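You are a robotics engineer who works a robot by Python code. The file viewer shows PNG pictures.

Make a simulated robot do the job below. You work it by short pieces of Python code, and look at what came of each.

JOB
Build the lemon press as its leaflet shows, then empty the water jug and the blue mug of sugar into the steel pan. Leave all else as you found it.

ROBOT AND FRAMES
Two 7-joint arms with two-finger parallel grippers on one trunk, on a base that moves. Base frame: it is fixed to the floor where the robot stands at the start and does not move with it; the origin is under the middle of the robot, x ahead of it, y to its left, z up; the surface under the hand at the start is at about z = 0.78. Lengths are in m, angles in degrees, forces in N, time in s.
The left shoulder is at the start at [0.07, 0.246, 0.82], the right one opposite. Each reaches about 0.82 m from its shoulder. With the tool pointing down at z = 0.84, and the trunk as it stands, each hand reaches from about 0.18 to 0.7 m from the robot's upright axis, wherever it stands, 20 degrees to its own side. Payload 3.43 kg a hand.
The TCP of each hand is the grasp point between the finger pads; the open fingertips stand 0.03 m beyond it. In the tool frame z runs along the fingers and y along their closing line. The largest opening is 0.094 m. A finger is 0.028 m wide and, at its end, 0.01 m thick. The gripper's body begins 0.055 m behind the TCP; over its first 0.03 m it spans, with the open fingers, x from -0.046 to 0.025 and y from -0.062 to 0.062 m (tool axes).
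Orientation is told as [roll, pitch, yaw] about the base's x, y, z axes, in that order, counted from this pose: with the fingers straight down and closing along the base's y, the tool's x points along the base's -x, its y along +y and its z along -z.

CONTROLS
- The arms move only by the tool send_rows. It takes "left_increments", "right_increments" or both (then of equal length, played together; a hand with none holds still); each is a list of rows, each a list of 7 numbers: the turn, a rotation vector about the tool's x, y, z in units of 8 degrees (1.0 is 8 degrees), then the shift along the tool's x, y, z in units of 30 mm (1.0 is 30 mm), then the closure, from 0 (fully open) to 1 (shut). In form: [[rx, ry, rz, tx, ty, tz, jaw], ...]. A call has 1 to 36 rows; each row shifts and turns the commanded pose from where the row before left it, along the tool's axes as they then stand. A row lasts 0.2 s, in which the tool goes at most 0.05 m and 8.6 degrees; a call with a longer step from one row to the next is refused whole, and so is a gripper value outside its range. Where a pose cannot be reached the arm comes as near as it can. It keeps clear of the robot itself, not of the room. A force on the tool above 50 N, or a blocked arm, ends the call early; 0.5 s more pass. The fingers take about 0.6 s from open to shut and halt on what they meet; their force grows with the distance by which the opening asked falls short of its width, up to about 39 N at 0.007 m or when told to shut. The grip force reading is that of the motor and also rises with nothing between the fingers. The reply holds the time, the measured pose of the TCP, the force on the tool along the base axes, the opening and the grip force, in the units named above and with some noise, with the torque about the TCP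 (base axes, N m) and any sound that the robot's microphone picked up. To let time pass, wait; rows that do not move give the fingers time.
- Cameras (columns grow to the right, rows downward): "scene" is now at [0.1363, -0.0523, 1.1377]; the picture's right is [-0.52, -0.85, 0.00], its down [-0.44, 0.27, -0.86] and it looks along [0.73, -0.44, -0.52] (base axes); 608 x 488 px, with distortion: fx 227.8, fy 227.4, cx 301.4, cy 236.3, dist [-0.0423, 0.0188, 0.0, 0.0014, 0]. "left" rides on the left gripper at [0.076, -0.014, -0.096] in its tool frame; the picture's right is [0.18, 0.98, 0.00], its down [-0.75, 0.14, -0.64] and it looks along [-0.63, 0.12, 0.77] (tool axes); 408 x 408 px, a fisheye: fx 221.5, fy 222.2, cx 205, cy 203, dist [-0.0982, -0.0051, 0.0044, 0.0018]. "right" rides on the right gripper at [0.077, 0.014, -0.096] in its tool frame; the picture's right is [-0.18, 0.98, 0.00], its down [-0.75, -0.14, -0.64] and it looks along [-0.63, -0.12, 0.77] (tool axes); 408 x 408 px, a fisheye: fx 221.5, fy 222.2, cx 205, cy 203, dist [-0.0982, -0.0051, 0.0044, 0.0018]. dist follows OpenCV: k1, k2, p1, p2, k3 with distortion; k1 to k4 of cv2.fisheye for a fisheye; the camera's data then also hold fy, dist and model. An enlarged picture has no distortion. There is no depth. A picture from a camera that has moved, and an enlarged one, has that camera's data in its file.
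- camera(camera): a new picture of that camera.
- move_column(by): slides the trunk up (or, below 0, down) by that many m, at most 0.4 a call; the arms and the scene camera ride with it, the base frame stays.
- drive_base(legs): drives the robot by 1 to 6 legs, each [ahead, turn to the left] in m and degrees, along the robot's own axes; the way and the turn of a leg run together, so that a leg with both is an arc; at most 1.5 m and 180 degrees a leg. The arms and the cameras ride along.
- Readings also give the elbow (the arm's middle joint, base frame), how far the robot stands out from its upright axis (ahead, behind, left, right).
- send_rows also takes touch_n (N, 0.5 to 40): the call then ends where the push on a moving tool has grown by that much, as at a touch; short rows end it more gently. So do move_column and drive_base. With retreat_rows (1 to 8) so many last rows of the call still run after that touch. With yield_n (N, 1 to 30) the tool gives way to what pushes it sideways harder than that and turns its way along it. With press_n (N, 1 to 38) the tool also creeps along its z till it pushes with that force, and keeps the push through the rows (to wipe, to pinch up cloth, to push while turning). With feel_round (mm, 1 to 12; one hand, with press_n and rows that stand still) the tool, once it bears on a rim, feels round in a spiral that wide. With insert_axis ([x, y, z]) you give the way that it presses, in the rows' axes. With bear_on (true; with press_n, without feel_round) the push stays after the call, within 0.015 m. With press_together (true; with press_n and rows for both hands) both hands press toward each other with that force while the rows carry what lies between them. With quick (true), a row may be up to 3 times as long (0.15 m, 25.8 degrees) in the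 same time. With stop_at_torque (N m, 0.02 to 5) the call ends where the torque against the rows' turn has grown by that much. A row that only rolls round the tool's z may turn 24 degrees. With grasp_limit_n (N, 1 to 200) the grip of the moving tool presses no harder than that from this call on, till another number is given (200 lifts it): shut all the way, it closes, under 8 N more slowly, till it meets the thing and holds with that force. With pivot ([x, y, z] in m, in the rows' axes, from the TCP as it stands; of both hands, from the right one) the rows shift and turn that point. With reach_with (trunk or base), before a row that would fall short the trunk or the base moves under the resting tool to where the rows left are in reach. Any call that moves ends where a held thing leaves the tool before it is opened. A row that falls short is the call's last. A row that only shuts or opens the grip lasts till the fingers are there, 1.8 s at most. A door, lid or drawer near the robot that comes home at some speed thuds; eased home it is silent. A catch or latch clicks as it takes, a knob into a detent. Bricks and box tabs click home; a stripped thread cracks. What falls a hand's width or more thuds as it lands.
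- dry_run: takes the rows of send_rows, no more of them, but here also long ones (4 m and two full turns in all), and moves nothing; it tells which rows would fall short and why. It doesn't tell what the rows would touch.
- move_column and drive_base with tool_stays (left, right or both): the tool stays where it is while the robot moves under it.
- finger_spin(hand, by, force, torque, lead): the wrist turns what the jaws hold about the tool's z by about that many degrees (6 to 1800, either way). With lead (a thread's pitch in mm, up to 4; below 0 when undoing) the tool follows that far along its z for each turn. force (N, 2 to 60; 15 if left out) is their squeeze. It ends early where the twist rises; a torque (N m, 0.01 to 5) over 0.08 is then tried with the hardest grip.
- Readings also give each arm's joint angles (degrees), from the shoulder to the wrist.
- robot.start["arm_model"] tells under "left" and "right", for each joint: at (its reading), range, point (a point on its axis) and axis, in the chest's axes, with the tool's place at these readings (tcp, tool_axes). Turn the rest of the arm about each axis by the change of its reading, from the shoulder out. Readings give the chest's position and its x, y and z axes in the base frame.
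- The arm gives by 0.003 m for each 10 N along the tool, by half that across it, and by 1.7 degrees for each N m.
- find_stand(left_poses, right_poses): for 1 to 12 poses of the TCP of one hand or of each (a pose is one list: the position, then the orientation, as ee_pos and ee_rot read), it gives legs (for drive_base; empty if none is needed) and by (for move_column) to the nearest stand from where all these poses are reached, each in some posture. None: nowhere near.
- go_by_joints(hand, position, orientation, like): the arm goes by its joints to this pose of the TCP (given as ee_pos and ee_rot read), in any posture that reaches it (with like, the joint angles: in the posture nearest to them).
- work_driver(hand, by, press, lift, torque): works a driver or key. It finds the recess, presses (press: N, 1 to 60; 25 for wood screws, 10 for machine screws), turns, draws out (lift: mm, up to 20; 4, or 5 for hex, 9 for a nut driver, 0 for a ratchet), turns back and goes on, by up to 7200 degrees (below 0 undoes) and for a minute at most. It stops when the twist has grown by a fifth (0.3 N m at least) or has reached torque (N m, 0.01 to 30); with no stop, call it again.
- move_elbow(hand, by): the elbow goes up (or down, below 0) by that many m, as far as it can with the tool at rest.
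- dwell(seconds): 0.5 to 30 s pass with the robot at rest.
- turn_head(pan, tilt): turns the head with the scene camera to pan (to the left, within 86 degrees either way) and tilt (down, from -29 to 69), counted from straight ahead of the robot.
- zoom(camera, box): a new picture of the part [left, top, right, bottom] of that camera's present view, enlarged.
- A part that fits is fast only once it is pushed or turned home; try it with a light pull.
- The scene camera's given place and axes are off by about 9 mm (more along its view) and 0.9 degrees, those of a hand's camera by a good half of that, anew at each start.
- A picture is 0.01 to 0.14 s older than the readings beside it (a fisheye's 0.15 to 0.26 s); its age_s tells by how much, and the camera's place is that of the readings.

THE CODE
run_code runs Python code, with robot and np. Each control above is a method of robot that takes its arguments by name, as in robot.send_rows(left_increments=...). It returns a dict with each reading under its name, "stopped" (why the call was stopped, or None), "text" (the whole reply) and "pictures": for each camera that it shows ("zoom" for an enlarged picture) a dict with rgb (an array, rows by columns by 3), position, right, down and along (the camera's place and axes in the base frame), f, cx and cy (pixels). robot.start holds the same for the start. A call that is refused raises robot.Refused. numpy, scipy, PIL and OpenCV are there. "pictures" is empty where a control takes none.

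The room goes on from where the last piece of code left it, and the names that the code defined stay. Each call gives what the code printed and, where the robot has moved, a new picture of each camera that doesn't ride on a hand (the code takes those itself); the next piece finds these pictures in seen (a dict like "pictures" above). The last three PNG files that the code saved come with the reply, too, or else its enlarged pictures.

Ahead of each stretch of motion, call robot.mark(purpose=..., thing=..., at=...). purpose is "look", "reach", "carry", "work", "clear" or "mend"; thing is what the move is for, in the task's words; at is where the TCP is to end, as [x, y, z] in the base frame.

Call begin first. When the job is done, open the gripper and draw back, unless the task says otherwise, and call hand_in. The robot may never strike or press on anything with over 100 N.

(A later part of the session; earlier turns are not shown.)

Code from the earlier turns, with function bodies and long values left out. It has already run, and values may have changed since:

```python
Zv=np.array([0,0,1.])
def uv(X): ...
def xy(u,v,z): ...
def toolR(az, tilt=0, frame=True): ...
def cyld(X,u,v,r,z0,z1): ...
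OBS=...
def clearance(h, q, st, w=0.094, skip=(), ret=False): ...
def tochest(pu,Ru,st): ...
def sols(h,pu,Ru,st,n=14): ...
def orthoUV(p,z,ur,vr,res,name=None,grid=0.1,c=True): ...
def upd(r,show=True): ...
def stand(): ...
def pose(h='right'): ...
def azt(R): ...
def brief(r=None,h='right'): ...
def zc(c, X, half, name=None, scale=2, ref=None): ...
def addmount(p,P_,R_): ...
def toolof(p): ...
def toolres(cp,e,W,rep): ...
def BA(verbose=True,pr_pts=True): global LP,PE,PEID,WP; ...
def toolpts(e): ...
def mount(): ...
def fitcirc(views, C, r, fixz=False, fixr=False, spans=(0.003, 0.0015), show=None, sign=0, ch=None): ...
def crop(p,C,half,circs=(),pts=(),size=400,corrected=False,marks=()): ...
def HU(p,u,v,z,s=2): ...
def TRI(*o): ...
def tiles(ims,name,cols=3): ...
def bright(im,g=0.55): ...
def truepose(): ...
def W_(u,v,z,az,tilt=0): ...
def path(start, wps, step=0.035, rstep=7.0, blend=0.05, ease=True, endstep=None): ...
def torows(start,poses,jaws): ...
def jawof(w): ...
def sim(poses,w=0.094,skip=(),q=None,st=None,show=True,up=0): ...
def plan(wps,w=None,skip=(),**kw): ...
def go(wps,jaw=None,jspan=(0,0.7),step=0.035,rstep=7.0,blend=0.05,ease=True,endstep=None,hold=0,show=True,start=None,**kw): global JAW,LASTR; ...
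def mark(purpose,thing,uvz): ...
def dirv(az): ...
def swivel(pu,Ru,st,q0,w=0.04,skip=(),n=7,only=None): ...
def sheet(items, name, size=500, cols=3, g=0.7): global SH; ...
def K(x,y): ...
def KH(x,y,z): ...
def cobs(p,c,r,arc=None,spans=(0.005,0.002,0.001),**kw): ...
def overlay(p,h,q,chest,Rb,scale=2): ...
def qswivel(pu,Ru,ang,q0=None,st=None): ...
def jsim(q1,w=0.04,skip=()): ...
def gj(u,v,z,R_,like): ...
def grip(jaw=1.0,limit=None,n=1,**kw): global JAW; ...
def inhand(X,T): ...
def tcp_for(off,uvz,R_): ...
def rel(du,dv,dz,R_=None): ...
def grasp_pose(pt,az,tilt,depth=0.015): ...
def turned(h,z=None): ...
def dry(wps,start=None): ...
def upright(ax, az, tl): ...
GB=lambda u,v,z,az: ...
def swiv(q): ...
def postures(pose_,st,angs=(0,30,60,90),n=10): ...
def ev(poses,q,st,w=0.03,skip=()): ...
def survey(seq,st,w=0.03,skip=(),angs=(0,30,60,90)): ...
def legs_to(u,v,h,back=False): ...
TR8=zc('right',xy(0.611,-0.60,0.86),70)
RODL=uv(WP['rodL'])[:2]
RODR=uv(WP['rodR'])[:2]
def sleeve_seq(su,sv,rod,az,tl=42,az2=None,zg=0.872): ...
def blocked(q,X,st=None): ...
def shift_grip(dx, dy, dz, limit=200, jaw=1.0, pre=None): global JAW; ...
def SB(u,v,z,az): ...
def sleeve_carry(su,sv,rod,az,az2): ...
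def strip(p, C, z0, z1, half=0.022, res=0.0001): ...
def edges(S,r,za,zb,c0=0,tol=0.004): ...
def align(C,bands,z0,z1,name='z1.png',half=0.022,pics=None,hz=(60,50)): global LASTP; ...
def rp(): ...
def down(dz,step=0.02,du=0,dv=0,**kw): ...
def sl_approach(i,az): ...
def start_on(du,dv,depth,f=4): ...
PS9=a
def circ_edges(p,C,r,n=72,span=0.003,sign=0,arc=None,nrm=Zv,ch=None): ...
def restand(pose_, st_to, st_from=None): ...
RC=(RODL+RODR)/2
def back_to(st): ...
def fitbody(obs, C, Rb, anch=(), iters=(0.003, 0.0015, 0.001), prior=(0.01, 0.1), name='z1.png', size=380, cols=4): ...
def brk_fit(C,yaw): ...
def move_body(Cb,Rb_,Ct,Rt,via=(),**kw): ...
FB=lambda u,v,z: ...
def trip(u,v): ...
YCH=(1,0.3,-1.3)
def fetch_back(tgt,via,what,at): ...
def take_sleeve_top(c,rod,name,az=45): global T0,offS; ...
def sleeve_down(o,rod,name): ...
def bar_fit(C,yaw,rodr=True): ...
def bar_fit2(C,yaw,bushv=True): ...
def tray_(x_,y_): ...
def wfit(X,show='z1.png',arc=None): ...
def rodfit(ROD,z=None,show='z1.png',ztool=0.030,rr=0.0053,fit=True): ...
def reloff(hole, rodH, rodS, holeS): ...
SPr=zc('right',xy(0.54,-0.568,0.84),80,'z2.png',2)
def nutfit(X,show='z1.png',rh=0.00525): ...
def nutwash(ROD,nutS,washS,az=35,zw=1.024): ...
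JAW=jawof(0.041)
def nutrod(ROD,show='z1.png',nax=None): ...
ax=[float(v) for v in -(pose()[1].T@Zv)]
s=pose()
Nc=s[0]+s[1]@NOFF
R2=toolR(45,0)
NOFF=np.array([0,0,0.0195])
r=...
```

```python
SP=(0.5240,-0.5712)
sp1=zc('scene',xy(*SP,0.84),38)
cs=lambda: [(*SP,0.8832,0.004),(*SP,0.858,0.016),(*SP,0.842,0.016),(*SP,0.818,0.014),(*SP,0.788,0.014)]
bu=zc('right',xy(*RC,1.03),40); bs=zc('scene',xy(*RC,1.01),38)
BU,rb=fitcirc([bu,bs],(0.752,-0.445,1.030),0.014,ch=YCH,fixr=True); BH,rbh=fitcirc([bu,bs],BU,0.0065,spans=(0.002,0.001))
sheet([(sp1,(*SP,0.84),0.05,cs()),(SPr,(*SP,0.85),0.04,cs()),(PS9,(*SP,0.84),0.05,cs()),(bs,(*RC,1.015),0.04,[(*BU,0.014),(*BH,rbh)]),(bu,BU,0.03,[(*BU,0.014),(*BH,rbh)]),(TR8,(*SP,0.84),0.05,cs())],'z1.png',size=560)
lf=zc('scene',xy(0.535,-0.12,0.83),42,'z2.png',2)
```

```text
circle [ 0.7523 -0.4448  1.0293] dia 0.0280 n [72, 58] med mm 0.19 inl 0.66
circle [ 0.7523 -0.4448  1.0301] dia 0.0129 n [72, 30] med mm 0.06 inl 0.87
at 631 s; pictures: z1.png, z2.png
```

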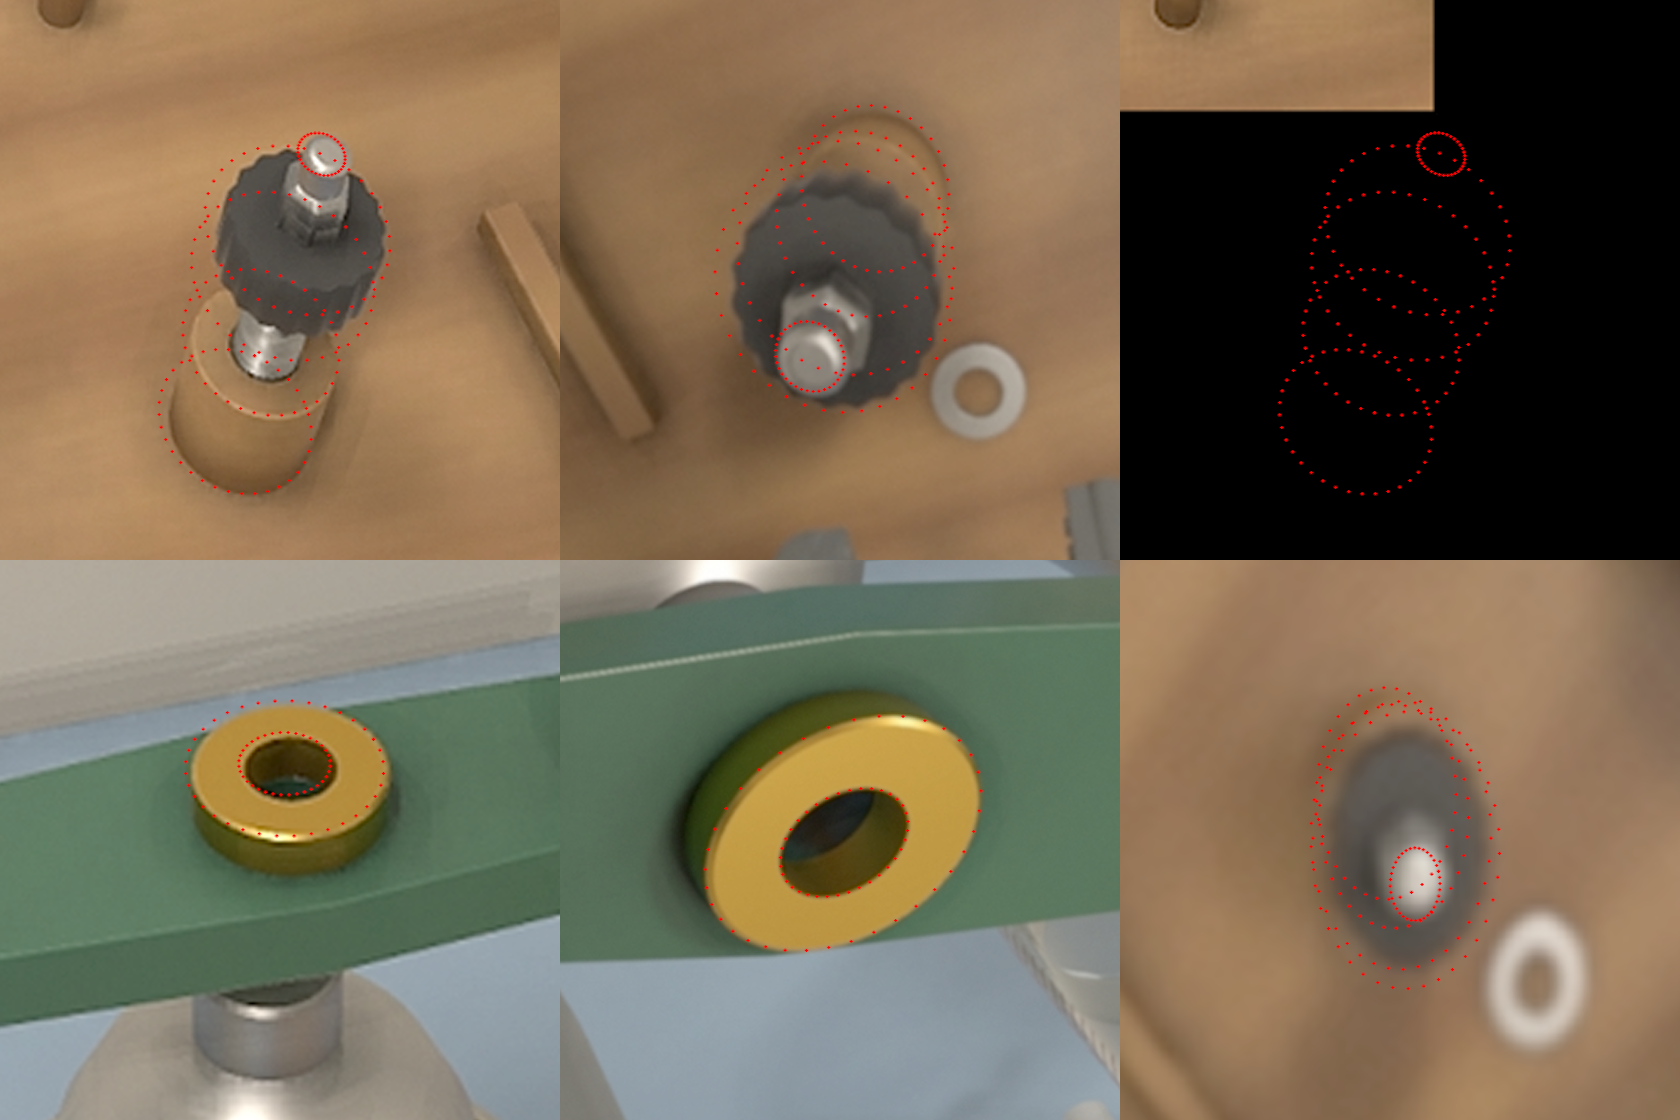

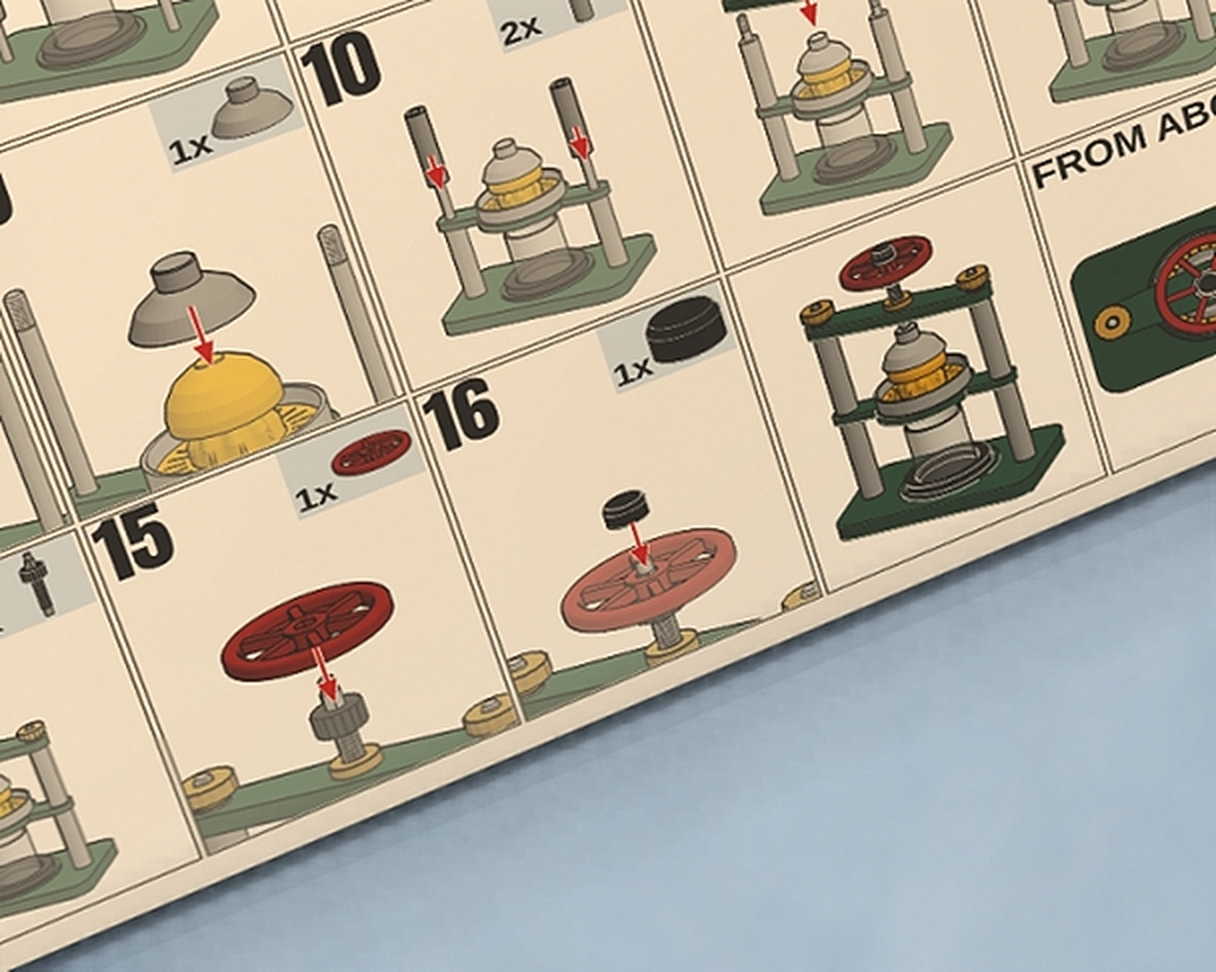

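```python
SP=(0.5237,-0.5714)
OBS['nuts']=lambda X: np.minimum(cyld(X,*RODL,0.016,1.02,1.039),cyld(X,*RODR,0.016,1.02,1.039))
s=pose()
for az in (10,30):
    w=[(s[0]+[0,0,0.045],s[1]),W_(0.64,-0.55,1.085,(az+7)/2),W_(SP[0]+0.004,SP[1],0.99,az),W_(*SP,0.935,az)]
    q=plan(w,w=0.046,skip=('rodR','nuts','spindle'),blend=0.035)
    q=sim(path(w[-1],[W_(*SP,0.877,az)]),0.046,q=q,skip=('spindle',))
    q=sim(path(W_(*SP,0.877,az),[W_(*SP,0.96,az),W_(0.60,-0.52,1.14,30),W_(0.752,-0.445,1.14,30)]),0.028,q=q,skip=('spindle',))
```

```text
sim n 13 err 0.000 q [150.  31. -35. 128. -22. -13.  -2.] elbow [ 0.431 -0.566  1.448] [('fing-bar', 0.012, 0), ('fing-slR', 0.036, 0), ('fing-stack', 0.063, 0), ('fing-funnel', 0.093, 12)]
dry: every row is in reach
sim n 4 err 0.000 q [136.  35. -28. 122. -25.  -5.  -3.] elbow [ 0.471 -0.564  1.399] [('fing-funnel', 0.043, 3), ('body-funnel', 0.115, 3), ('body-table', 0.153, 3), ('cam-funnel', 0.159, 3)]
sim n 15 err 0.000 q [143.  16. -14.  78.  16. -74.  -3.] elbow [ 0.443 -0.476  1.457] [('fing-funnel', 0.06, 0), ('fing-nuts', 0.079, 13), ('fing-rodR', 0.08, 12), ('fing-bar', 0.08, 14)]
sim n 13 err 0.000 q [152.  33. -35. 128. -32. -14. -13.] elbow [ 0.427 -0.577  1.447] [('fing-bar', 0.012, 0), ('fing-slR', 0.036, 0), ('fing-stack', 0.063, 0), ('fing-funnel', 0.093, 12)]
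dry: every row is in reach
sim n 4 err 0.000 q [136.  36. -28. 122. -35.  -5. -13.] elbow [ 0.469 -0.569  1.398] [('fing-funnel', 0.043, 3), ('body-funnel', 0.115, 3), ('body-table', 0.153, 3), ('body-mug', 0.155, 3)]
sim n 15 err 0.000 q [143.  15. -14.  78.  17. -74.  -4.] elbow [ 0.443 -0.473  1.457] [('fing-funnel', 0.059, 0), ('fing-nuts', 0.079, 13), ('fing-rodR', 0.08, 12), ('fing-bar', 0.08, 14)]
at 631 s; pictures: scene
```

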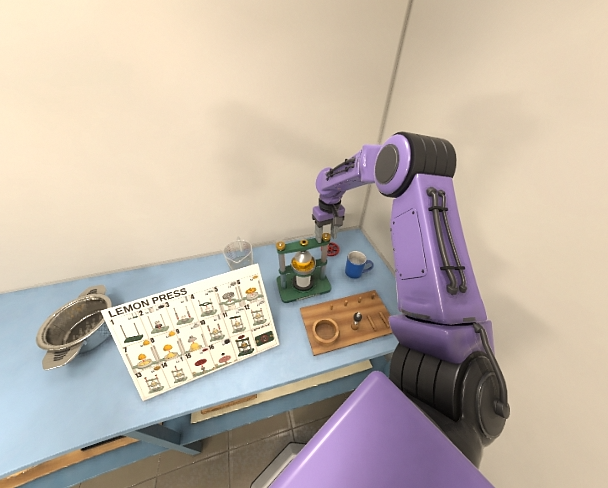

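```python
az=12
mark('clear','knurled nut',(*RODR,1.10))
s=pose()
w=[(s[0]+[0,0,0.045],s[1]),W_(0.64,-0.55,1.085,10),W_(SP[0]+0.004,SP[1],0.99,az),W_(*SP,0.915,az)]
mark('reach','spindle',(*SP,0.877))
JAW=jawof(0.0477)
go(w,jaw=jawof(0.044),blend=0.035,step=0.04,endstep=0.005,hold=1)
def spfit(C,ztip,show='z1.png'):
    T=truepose(); pr=zc('right',xy(*C,ztip-0.03),60); ps=zc('scene',xy(*C,ztip-0.035),38)
    cs=[(*C,ztip,0.004),(*C,ztip-0.022,0.014),(*C,ztip-0.036,0.014)]
    sheet([(pr,(*C,ztip-0.025),0.035,cs),(ps,(*C,ztip-0.035),0.05,cs)],show,size=700,cols=2,g=0.55)
    return T,pr,ps
T,pr,ps=spfit(SP,0.8832)
```

```text
t 633.9 uvz [ 0.521  -0.5731  0.915 ] az,tilt,roll [12.2  0.1  0.3] F [0.  0.4 0.4] T [ 0.04 -0.01 -0.01] w 0.0449 g 0.1
   q [145.4, 32.9, -33.0, 126.2, -21.8, -9.7, -6.6] elbow [ 0.445 -0.565  1.43 ] stand [ 0.07  -0.28  24.371  1.253]
   > right joints allow a turn about the tool's z of: [260.0, -220.0]
   true [ 0.5224 -0.5733  0.9143] [12.23  0.04  0.36] miss mm [-1.3 -1.9 -0.7]
at 634 s; pictures: scene, z1.png
```

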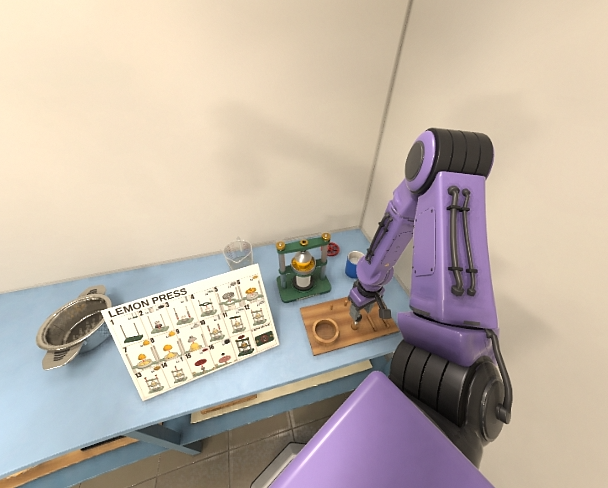

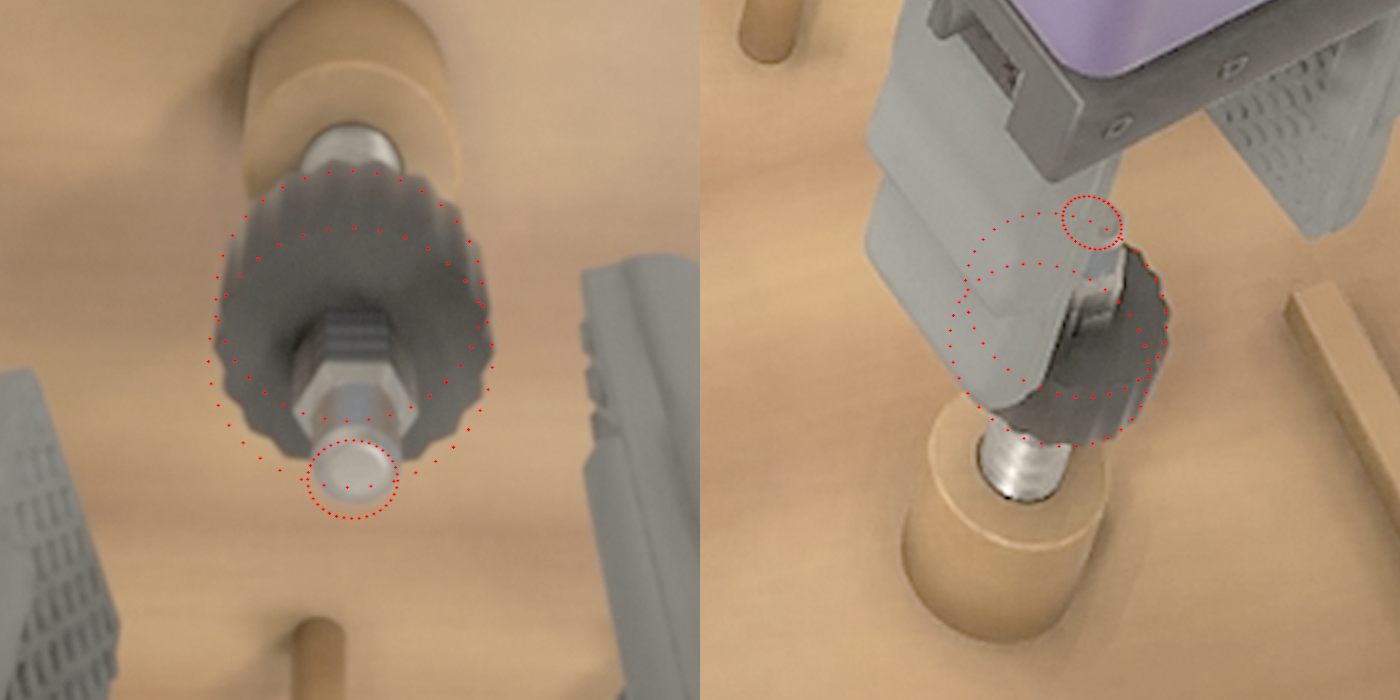

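```python
c1=KH(354,346,0.8605); c2=KH(356,468,0.8825); print(c1,c2,inhand(xy(*c1),T),inhand(xy(*c2),T))
d=(c1+c2)/2-uv(T[0])
s=pose(); R2=toolR(12,0)
go([(s[0]+xy(d[0],d[1],-0.038),R2)],start=s,step=0.012,endstep=0.003,hold=1)
T,pr,ps=spfit((c1+c2)[:2]/2,0.8828)
```

```text
[ 0.5221 -0.5711  0.8605] [ 0.5229 -0.5711  0.8825] [-0.0001  0.0018  0.0538] [-0.0009  0.0018  0.0318]
t 635.5 uvz [ 0.5223 -0.5696  0.8783] az,tilt,roll [11.7 -0.1 -0.1] F [-0.8 -0.7 -0.5] T [ 0.04  0.01 -0.05] w 0.0449 g 0.1
   q [135.5, 34.4, -28.1, 122.4, -22.1, -4.7, -6.2] elbow [ 0.469 -0.556  1.401] stand [ 0.07  -0.28  24.377  1.253]
   > right joints allow a turn about the tool's z of: [270.0, -220.0]
   true [ 0.5238 -0.5702  0.8787] [11.71 -0.04 -0.16] miss mm [2.7 0.7 1.7]
at 636 s; pictures: scene, z1.png
```

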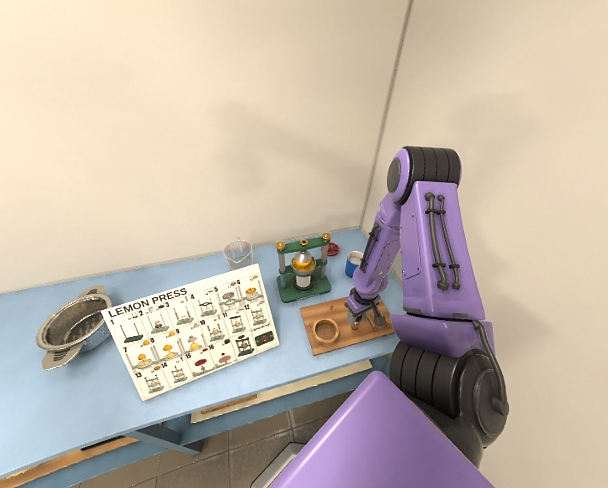

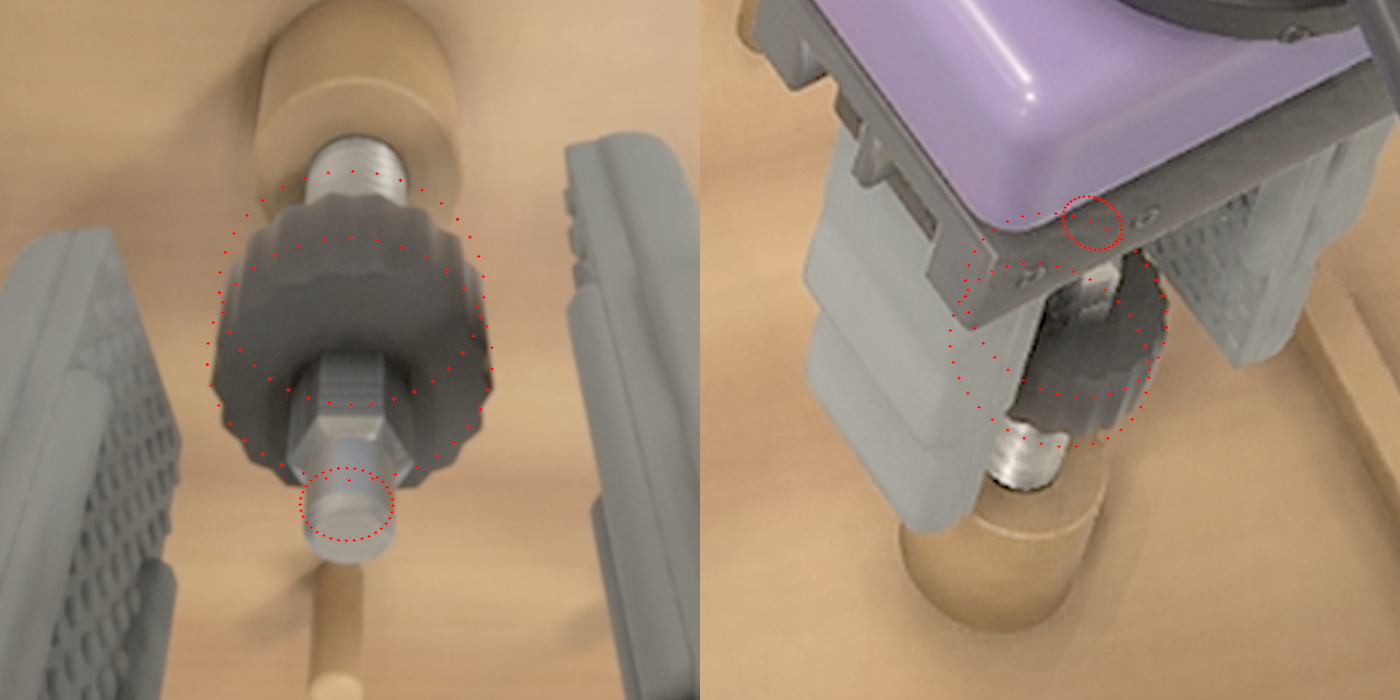

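```python
c1=KH(352,381,0.861); c2=KH(349,534,0.8832); o1,o2=inhand(xy(*c1),T),inhand(xy(*c2),T); print(c1,c2,o1,o2)
o=(o1+o2)/2
assert np.linalg.norm(o[:2])<0.003
shift_grip(o[0]*0.8,o[1]*0.8,0.0015,limit=25)
T,pr,ps=spfit((c1+c2)[:2]/2,0.8832)
```

```text
[ 0.5241 -0.5709  0.861 ] [ 0.5255 -0.5708  0.8832] [-0.0002 -0.0007  0.0177] [-0.0015 -0.001  -0.0045]
t 637.1 uvz [ 0.5229 -0.5697  0.8751] az,tilt,roll [11.7 -0.1 -0.1] F [ 0.6  0.1 -0.2] T [-0.01 -0.01 -0.01] w 0.0264 g 23.0
   q [134.9, 34.8, -27.8, 121.7, -22.1, -4.8, -6.3] elbow [ 0.472 -0.56   1.398] stand [ 0.07  -0.28  24.377  1.253]
   > right joints allow a turn about the tool's z of: [270.0, -220.0]
at 637 s; pictures: scene, z1.png
```

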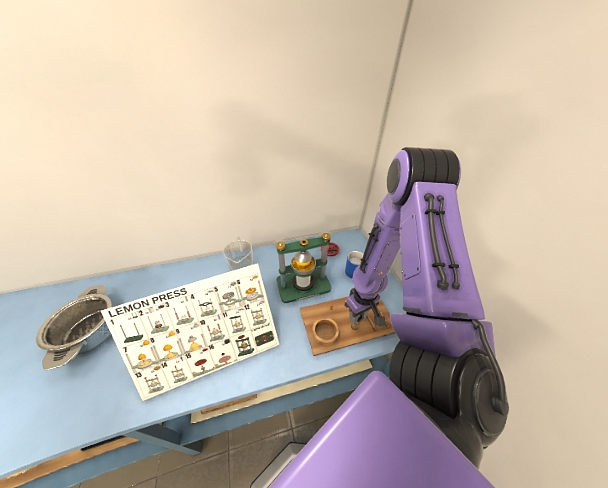

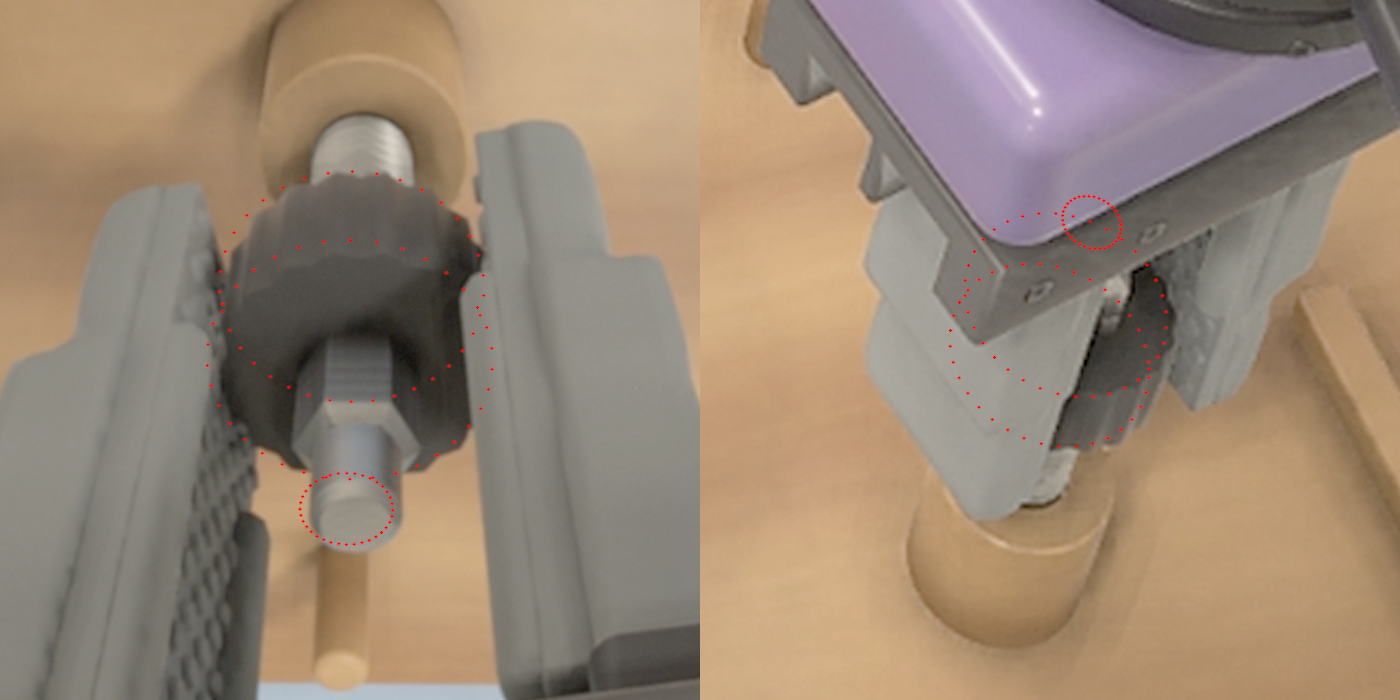

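```python
mark('carry','spindle',(0.7523,-0.4448,1.10))
s=pose()
BU=(0.7521,-0.4450,1.030)
w=[(s[0]+[0,0,0.055],s[1]),W_(0.55,-0.55,1.03,18),W_(0.66,-0.47,1.145,32),W_(BU[0]-0.001,BU[1],1.14,40)]
r=go(w[:1],step=0.012,endstep=0.012,start=s)
go(w[1:],step=0.035,blend=0.05,endstep=0.005,hold=1)
T=truepose(); zt=uv(T[0])[2]
out=align(np.array(BU),[(0.006,zt-0.075,zt-0.060),(0.014,1.023,1.028)],1.015,zt-0.02,hz=(60,45))
```

```text
t 638.9 uvz [ 0.5234 -0.5698  0.9301] az,tilt,roll [11.7 -0.1 -0.1] F [ 0.5  0.1 -0.7] T [-0.03  0.03  0.02] w 0.0264 g 22.0
   q [148.3, 30.7, -33.7, 127.6, -20.1, -12.1, -5.7] elbow [ 0.435 -0.562  1.445] stand [ 0.07  -0.28  24.377  1.253]
   > right joints allow a turn about the tool's z of: [250.0, -210.0]
   true [ 0.5238 -0.5699  0.9309] [11.67 -0.19  0.01] miss mm [ 0.9 -0.2  0.8]
t 642.2 uvz [ 0.7498 -0.4422  1.14  ] az,tilt,roll [40.1 -0.2  0. ] F [-0.5  0.4 -0.4] T [-0.    0.01  0.01] w 0.0264 g 22.3
   q [145.1, 24.6, -4.2, 78.8, 1.8, -75.5, -4.0] elbow [ 0.441 -0.514  1.454] stand [ 0.07  -0.28  24.377  1.253]
   > right joints allow a turn about the tool's z of: [210.0, -200.0]
   true [ 0.7489 -0.4439  1.1398] [40.27 -0.13  0.01] miss mm [-2.2  1.1 -0.2]
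z 1.072 r 0.0060 lateral mm [np.float64(2.25), np.float64(-0.95)] width [np.float64(12.1), np.float64(11.9)] uv [ 0.7477 -0.4447]
z 1.026 r 0.0140 lateral mm [np.float64(-0.1), np.float64(-0.8)] width [np.float64(28.2), np.float64(27.4)] uv [ 0.7512 -0.4456]
at 642 s; pictures: scene, z1.png
```

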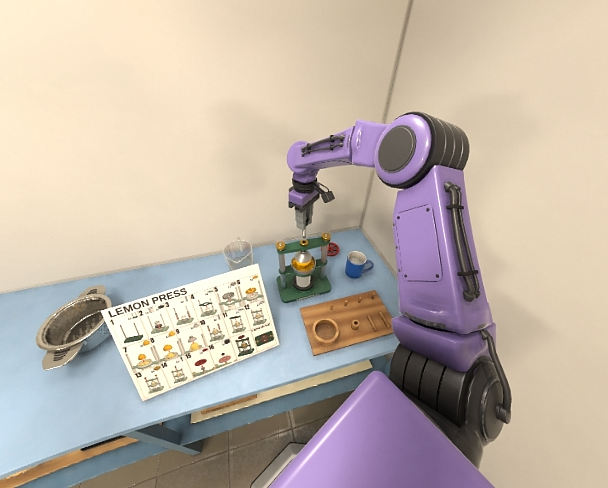

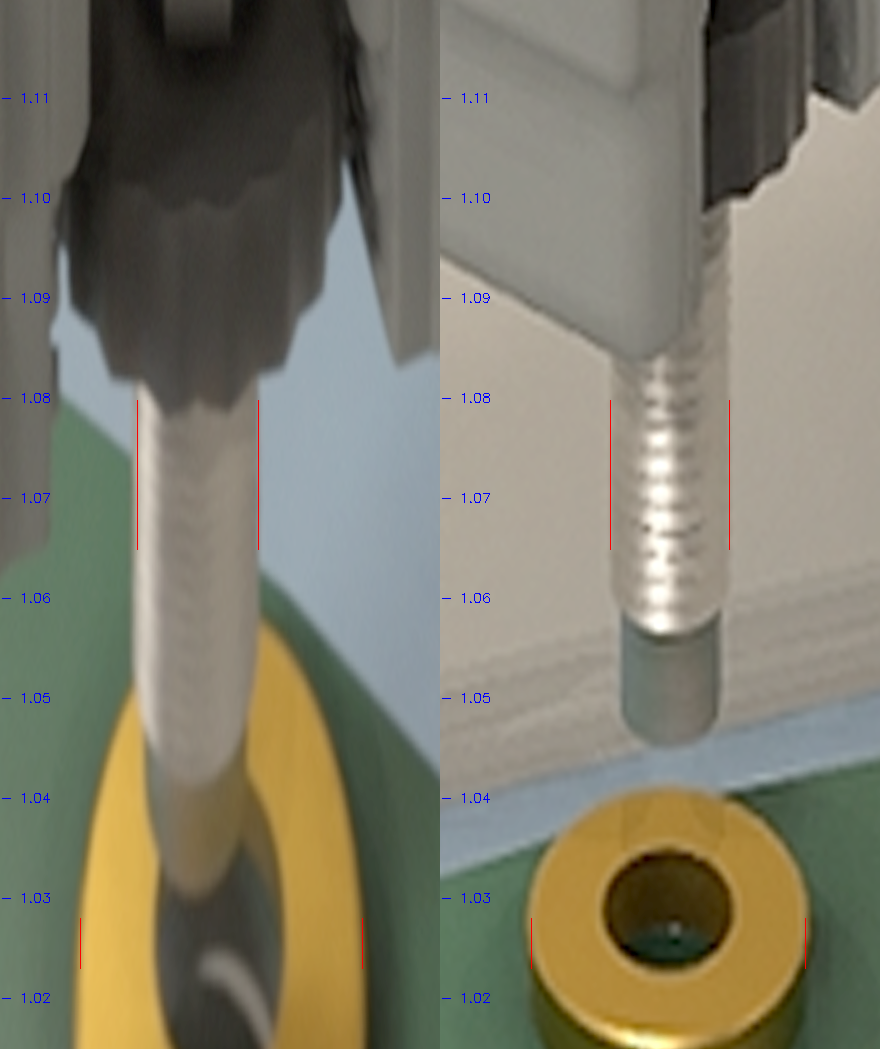

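```python
d=out[1]-out[0]
down(0.016,step=0.008,du=d[0]*0.8,dv=d[1]*0.8,endstep=0.003,hold=1)
T=truepose(); zt=uv(T[0])[2]
out=align(np.array(BU),[(0.006,zt-0.075,zt-0.062),(0.014,1.023,1.028)],1.015,zt-0.02,hz=(60,45)); print((out[1]-out[0])*1e3)
```

```text
t 643.5 uvz [ 0.752  -0.4437  1.1239] az,tilt,roll [40.  -0.1  0. ] F [-1.1  0.6 -0.5] T [0.01 0.01 0.  ] w 0.0264 g 22.9
   q [143.1, 24.9, -4.0, 78.3, 1.1, -73.5, -4.9] elbow [ 0.449 -0.514  1.445] stand [ 0.07  -0.28  24.377  1.253]
   > right joints allow a turn about the tool's z of: [210.0, -200.0]
   true [ 0.7535 -0.444   1.1234] [40.11 -0.04  0.04] miss mm [ 1.  -1.1 -0.6]
z 1.055 r 0.0060 lateral mm [np.float64(0.05), np.float64(-0.4)] width [np.float64(11.7), np.float64(11.8)] uv [ 0.7515 -0.4453]
z 1.026 r 0.0140 lateral mm [np.float64(0.3), np.float64(-0.65)] width [np.float64(28.2), np.float64(27.3)] uv [ 0.7509 -0.4453]
[-0.6603 -0.0707]
at 644 s; pictures: scene, z1.png
```

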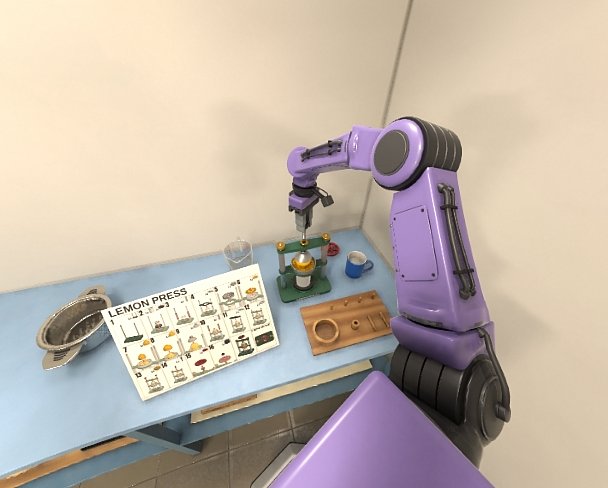

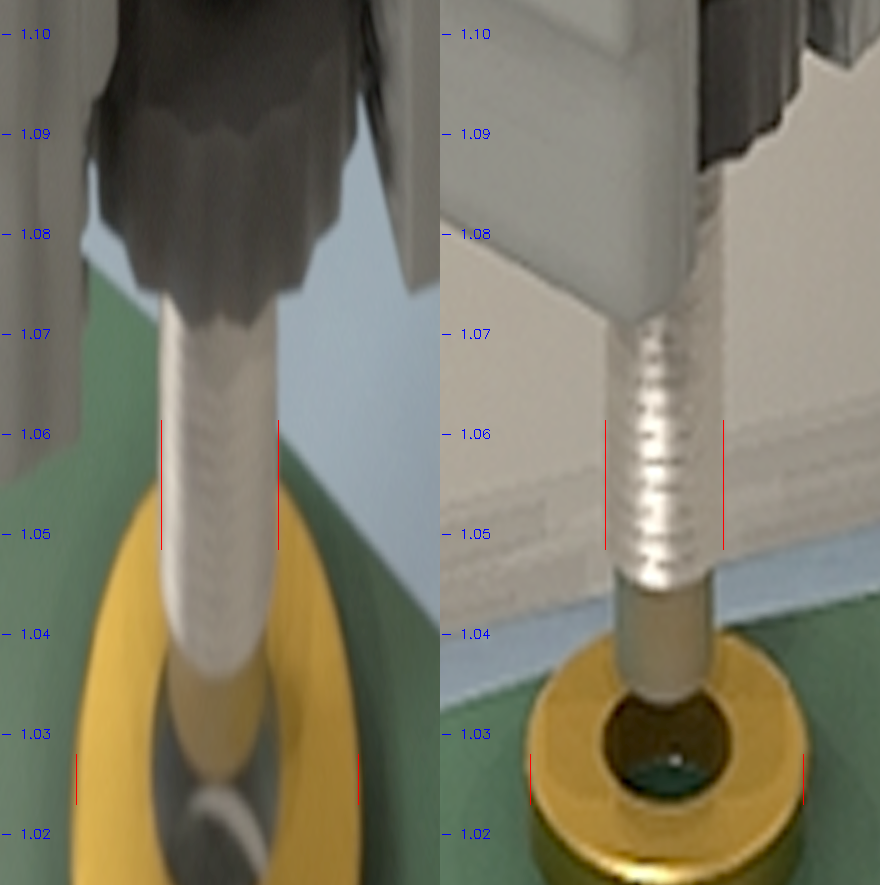

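```python
d=out[1]-out[0]
pth=LASTP[1]; Sx=strip(pth,np.array(BU),1.045,1.07,0.004); prof=Sx[0].astype(float).mean((1,2)); prof-=np.convolve(prof,np.ones(41)/41,'same'); F=np.abs(np.fft.rfft(prof[20:-20]*np.hanning(len(prof)-40),4096)); fr=np.fft.rfftfreq(4096,0.1); m=(fr>0.2)&(fr<1.2); print('pitch mm',1/fr[m][F[m].argmax()])
r=start_on(d[0]*0.6,d[1]*0.6,0.040,f=3)
T=truepose(); zt=uv(T[0])[2]
ps=zc('scene',xy(*RC,1.03),38,'z2.png',2); pr=zc('right',xy(*RC,1.04),60,'z1.png',2)
```

```text
pitch mm 2.5440993788819877
t 645.6 uvz [ 0.7527 -0.4422  1.1056] az,tilt,roll [40.1 -0.1  0. ] F [-2.1 -0.4 -3.3] T [-0.   -0.04  0.01] w 0.0264 g 22.4
   q [141.4, 25.2, -4.1, 79.1, 0.1, -70.5, -5.9] elbow [ 0.456 -0.512  1.441] stand [ 0.07  -0.279 24.377  1.253]
   STOPPED: stopped in row 8 (right hand): the force on the tool changed by as much as was asked; the commanded pose now lies on the row's line, as far along as the tool got
   > right joints allow a turn about the tool's z of: [210.0, -200.0]
   > stopped in row 8 (right hand): the force on the tool changed by as much as was asked; the commanded pose now lies on the row's line, as far along as the tool got
   true [ 0.753  -0.4441  1.1046] [40.13 -0.12 -0.03] miss mm [ 1.4 -0.4 20.7]
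at 646 s; pictures: scene, z2.png, z1.png
```

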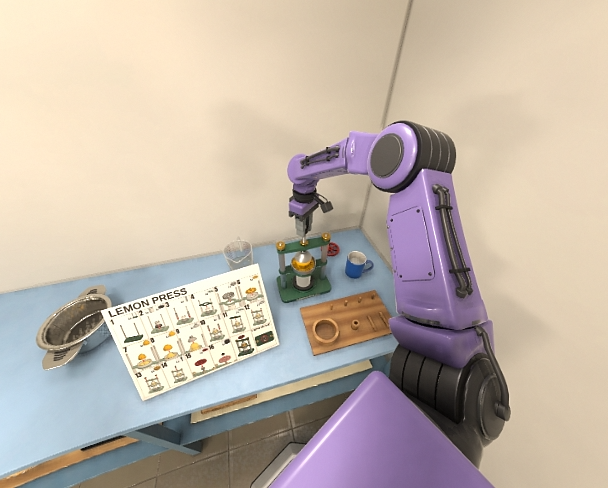

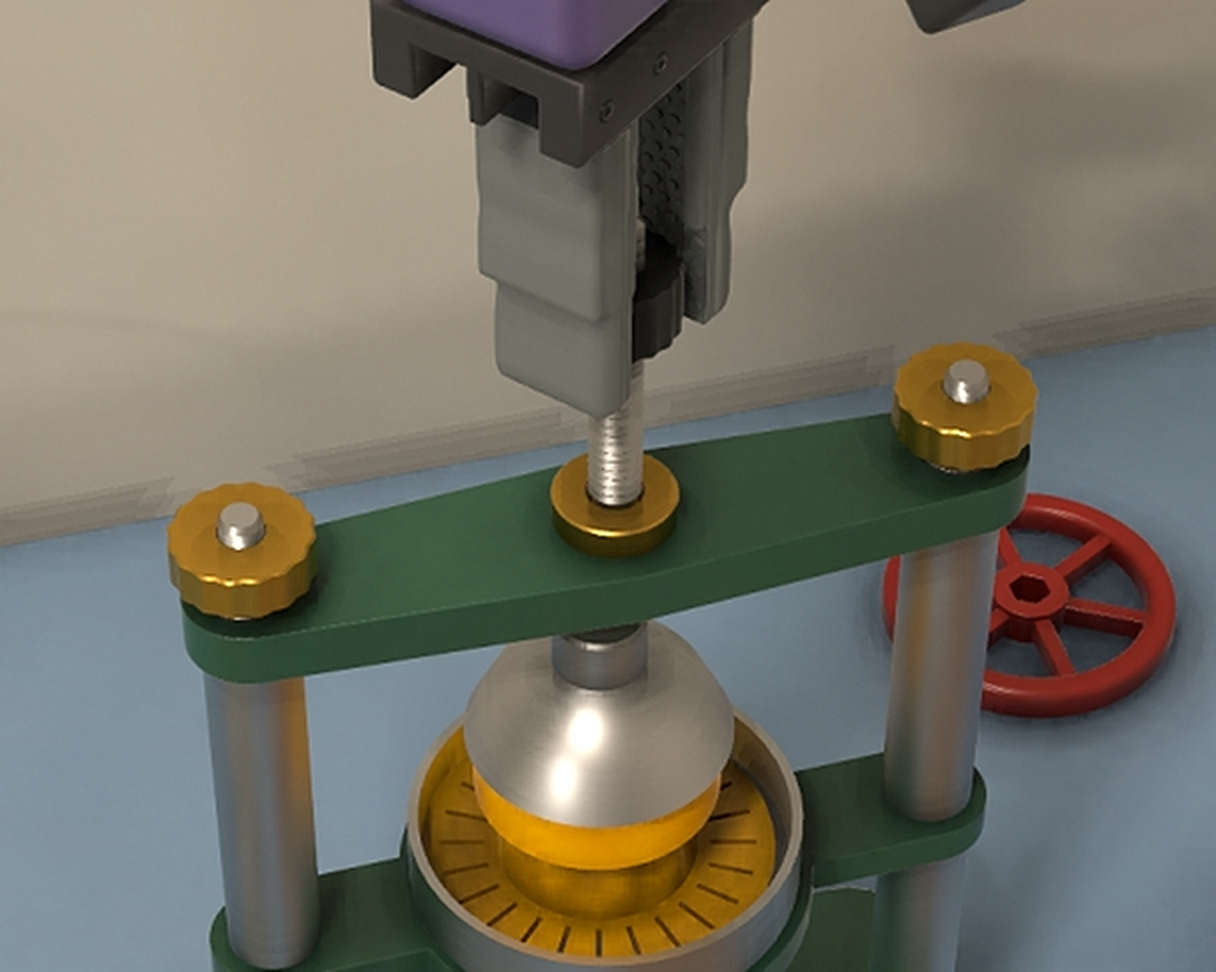

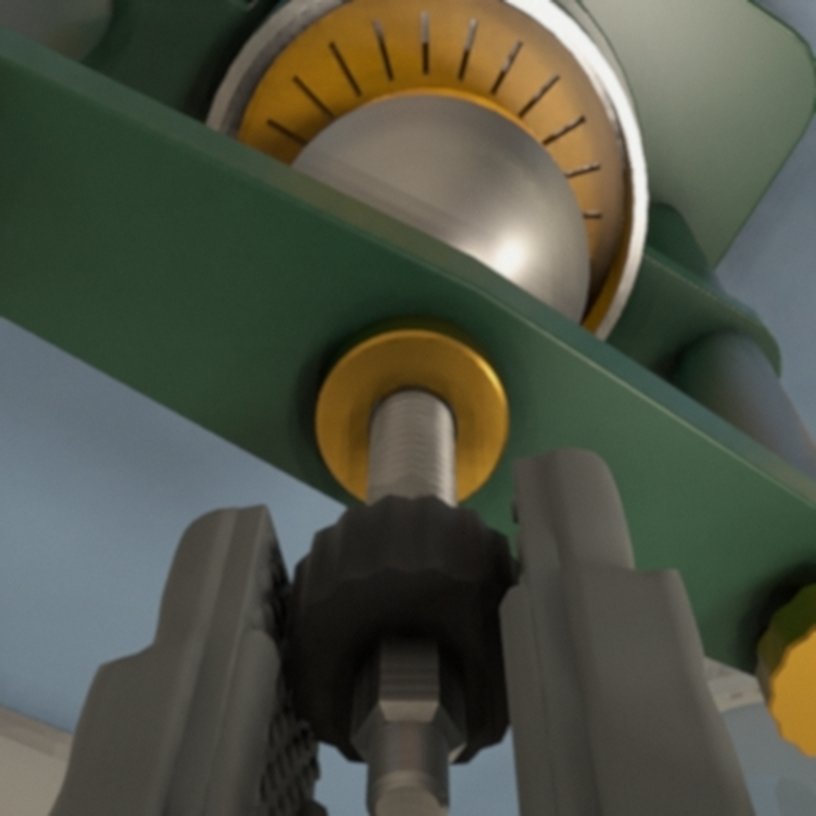

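```python
def spz(show='z1.png',ztip=None):
    T=truepose(); ps=zc('scene',xy(*RC,1.04),38); pr=zc('right',T[0]+T[1]@np.array([0,0,0.02]),60)
    zt=uv(T[0])[2]; ztip=ztip or zt+0.007; C=BU[:2]
    cs=[(*C,ztip,0.004),(*C,ztip-0.022,0.014),(*C,ztip-0.036,0.014),(*C,1.030,0.014)]
    sheet([(pr,(*uv(T[0])[:2],zt-0.02),0.035,cs),(ps,(*C,1.04),0.075,cs)],show,size=800,cols=2,g=0.6)
    return T,pr,ps
Z0s=spz('z0.png')
mark('work','spindle',(BU[0],BU[1],1.08))
robot.send_rows(right_increments=[[0,0,0,0,0,0.0008/0.03,1.0]],grasp_limit_n=200)
r=robot.finger_spin(hand='right',by=1080,force=15,lead=2.5); upd(r)
T,pr,ps=spz()
```

```text
t 706.6 uvz [ 0.7503 -0.4433  1.0911] az,tilt,roll [-139.6    0.2   -0.6] F [ 0.6 -0.6  0.5] T [-0.03  0.01  0.  ] w 0.0417 g 0.1
   q [131.5, -0.2, -32.1, 79.3, 47.4, -71.3, 146.7] elbow [ 0.453 -0.392  1.425] stand [ 0.068 -0.28  24.377  1.253]
   > fingers rolled: 1080.0
   > strokes: 7
at 707 s; pictures: scene, z0.png, z1.png
```

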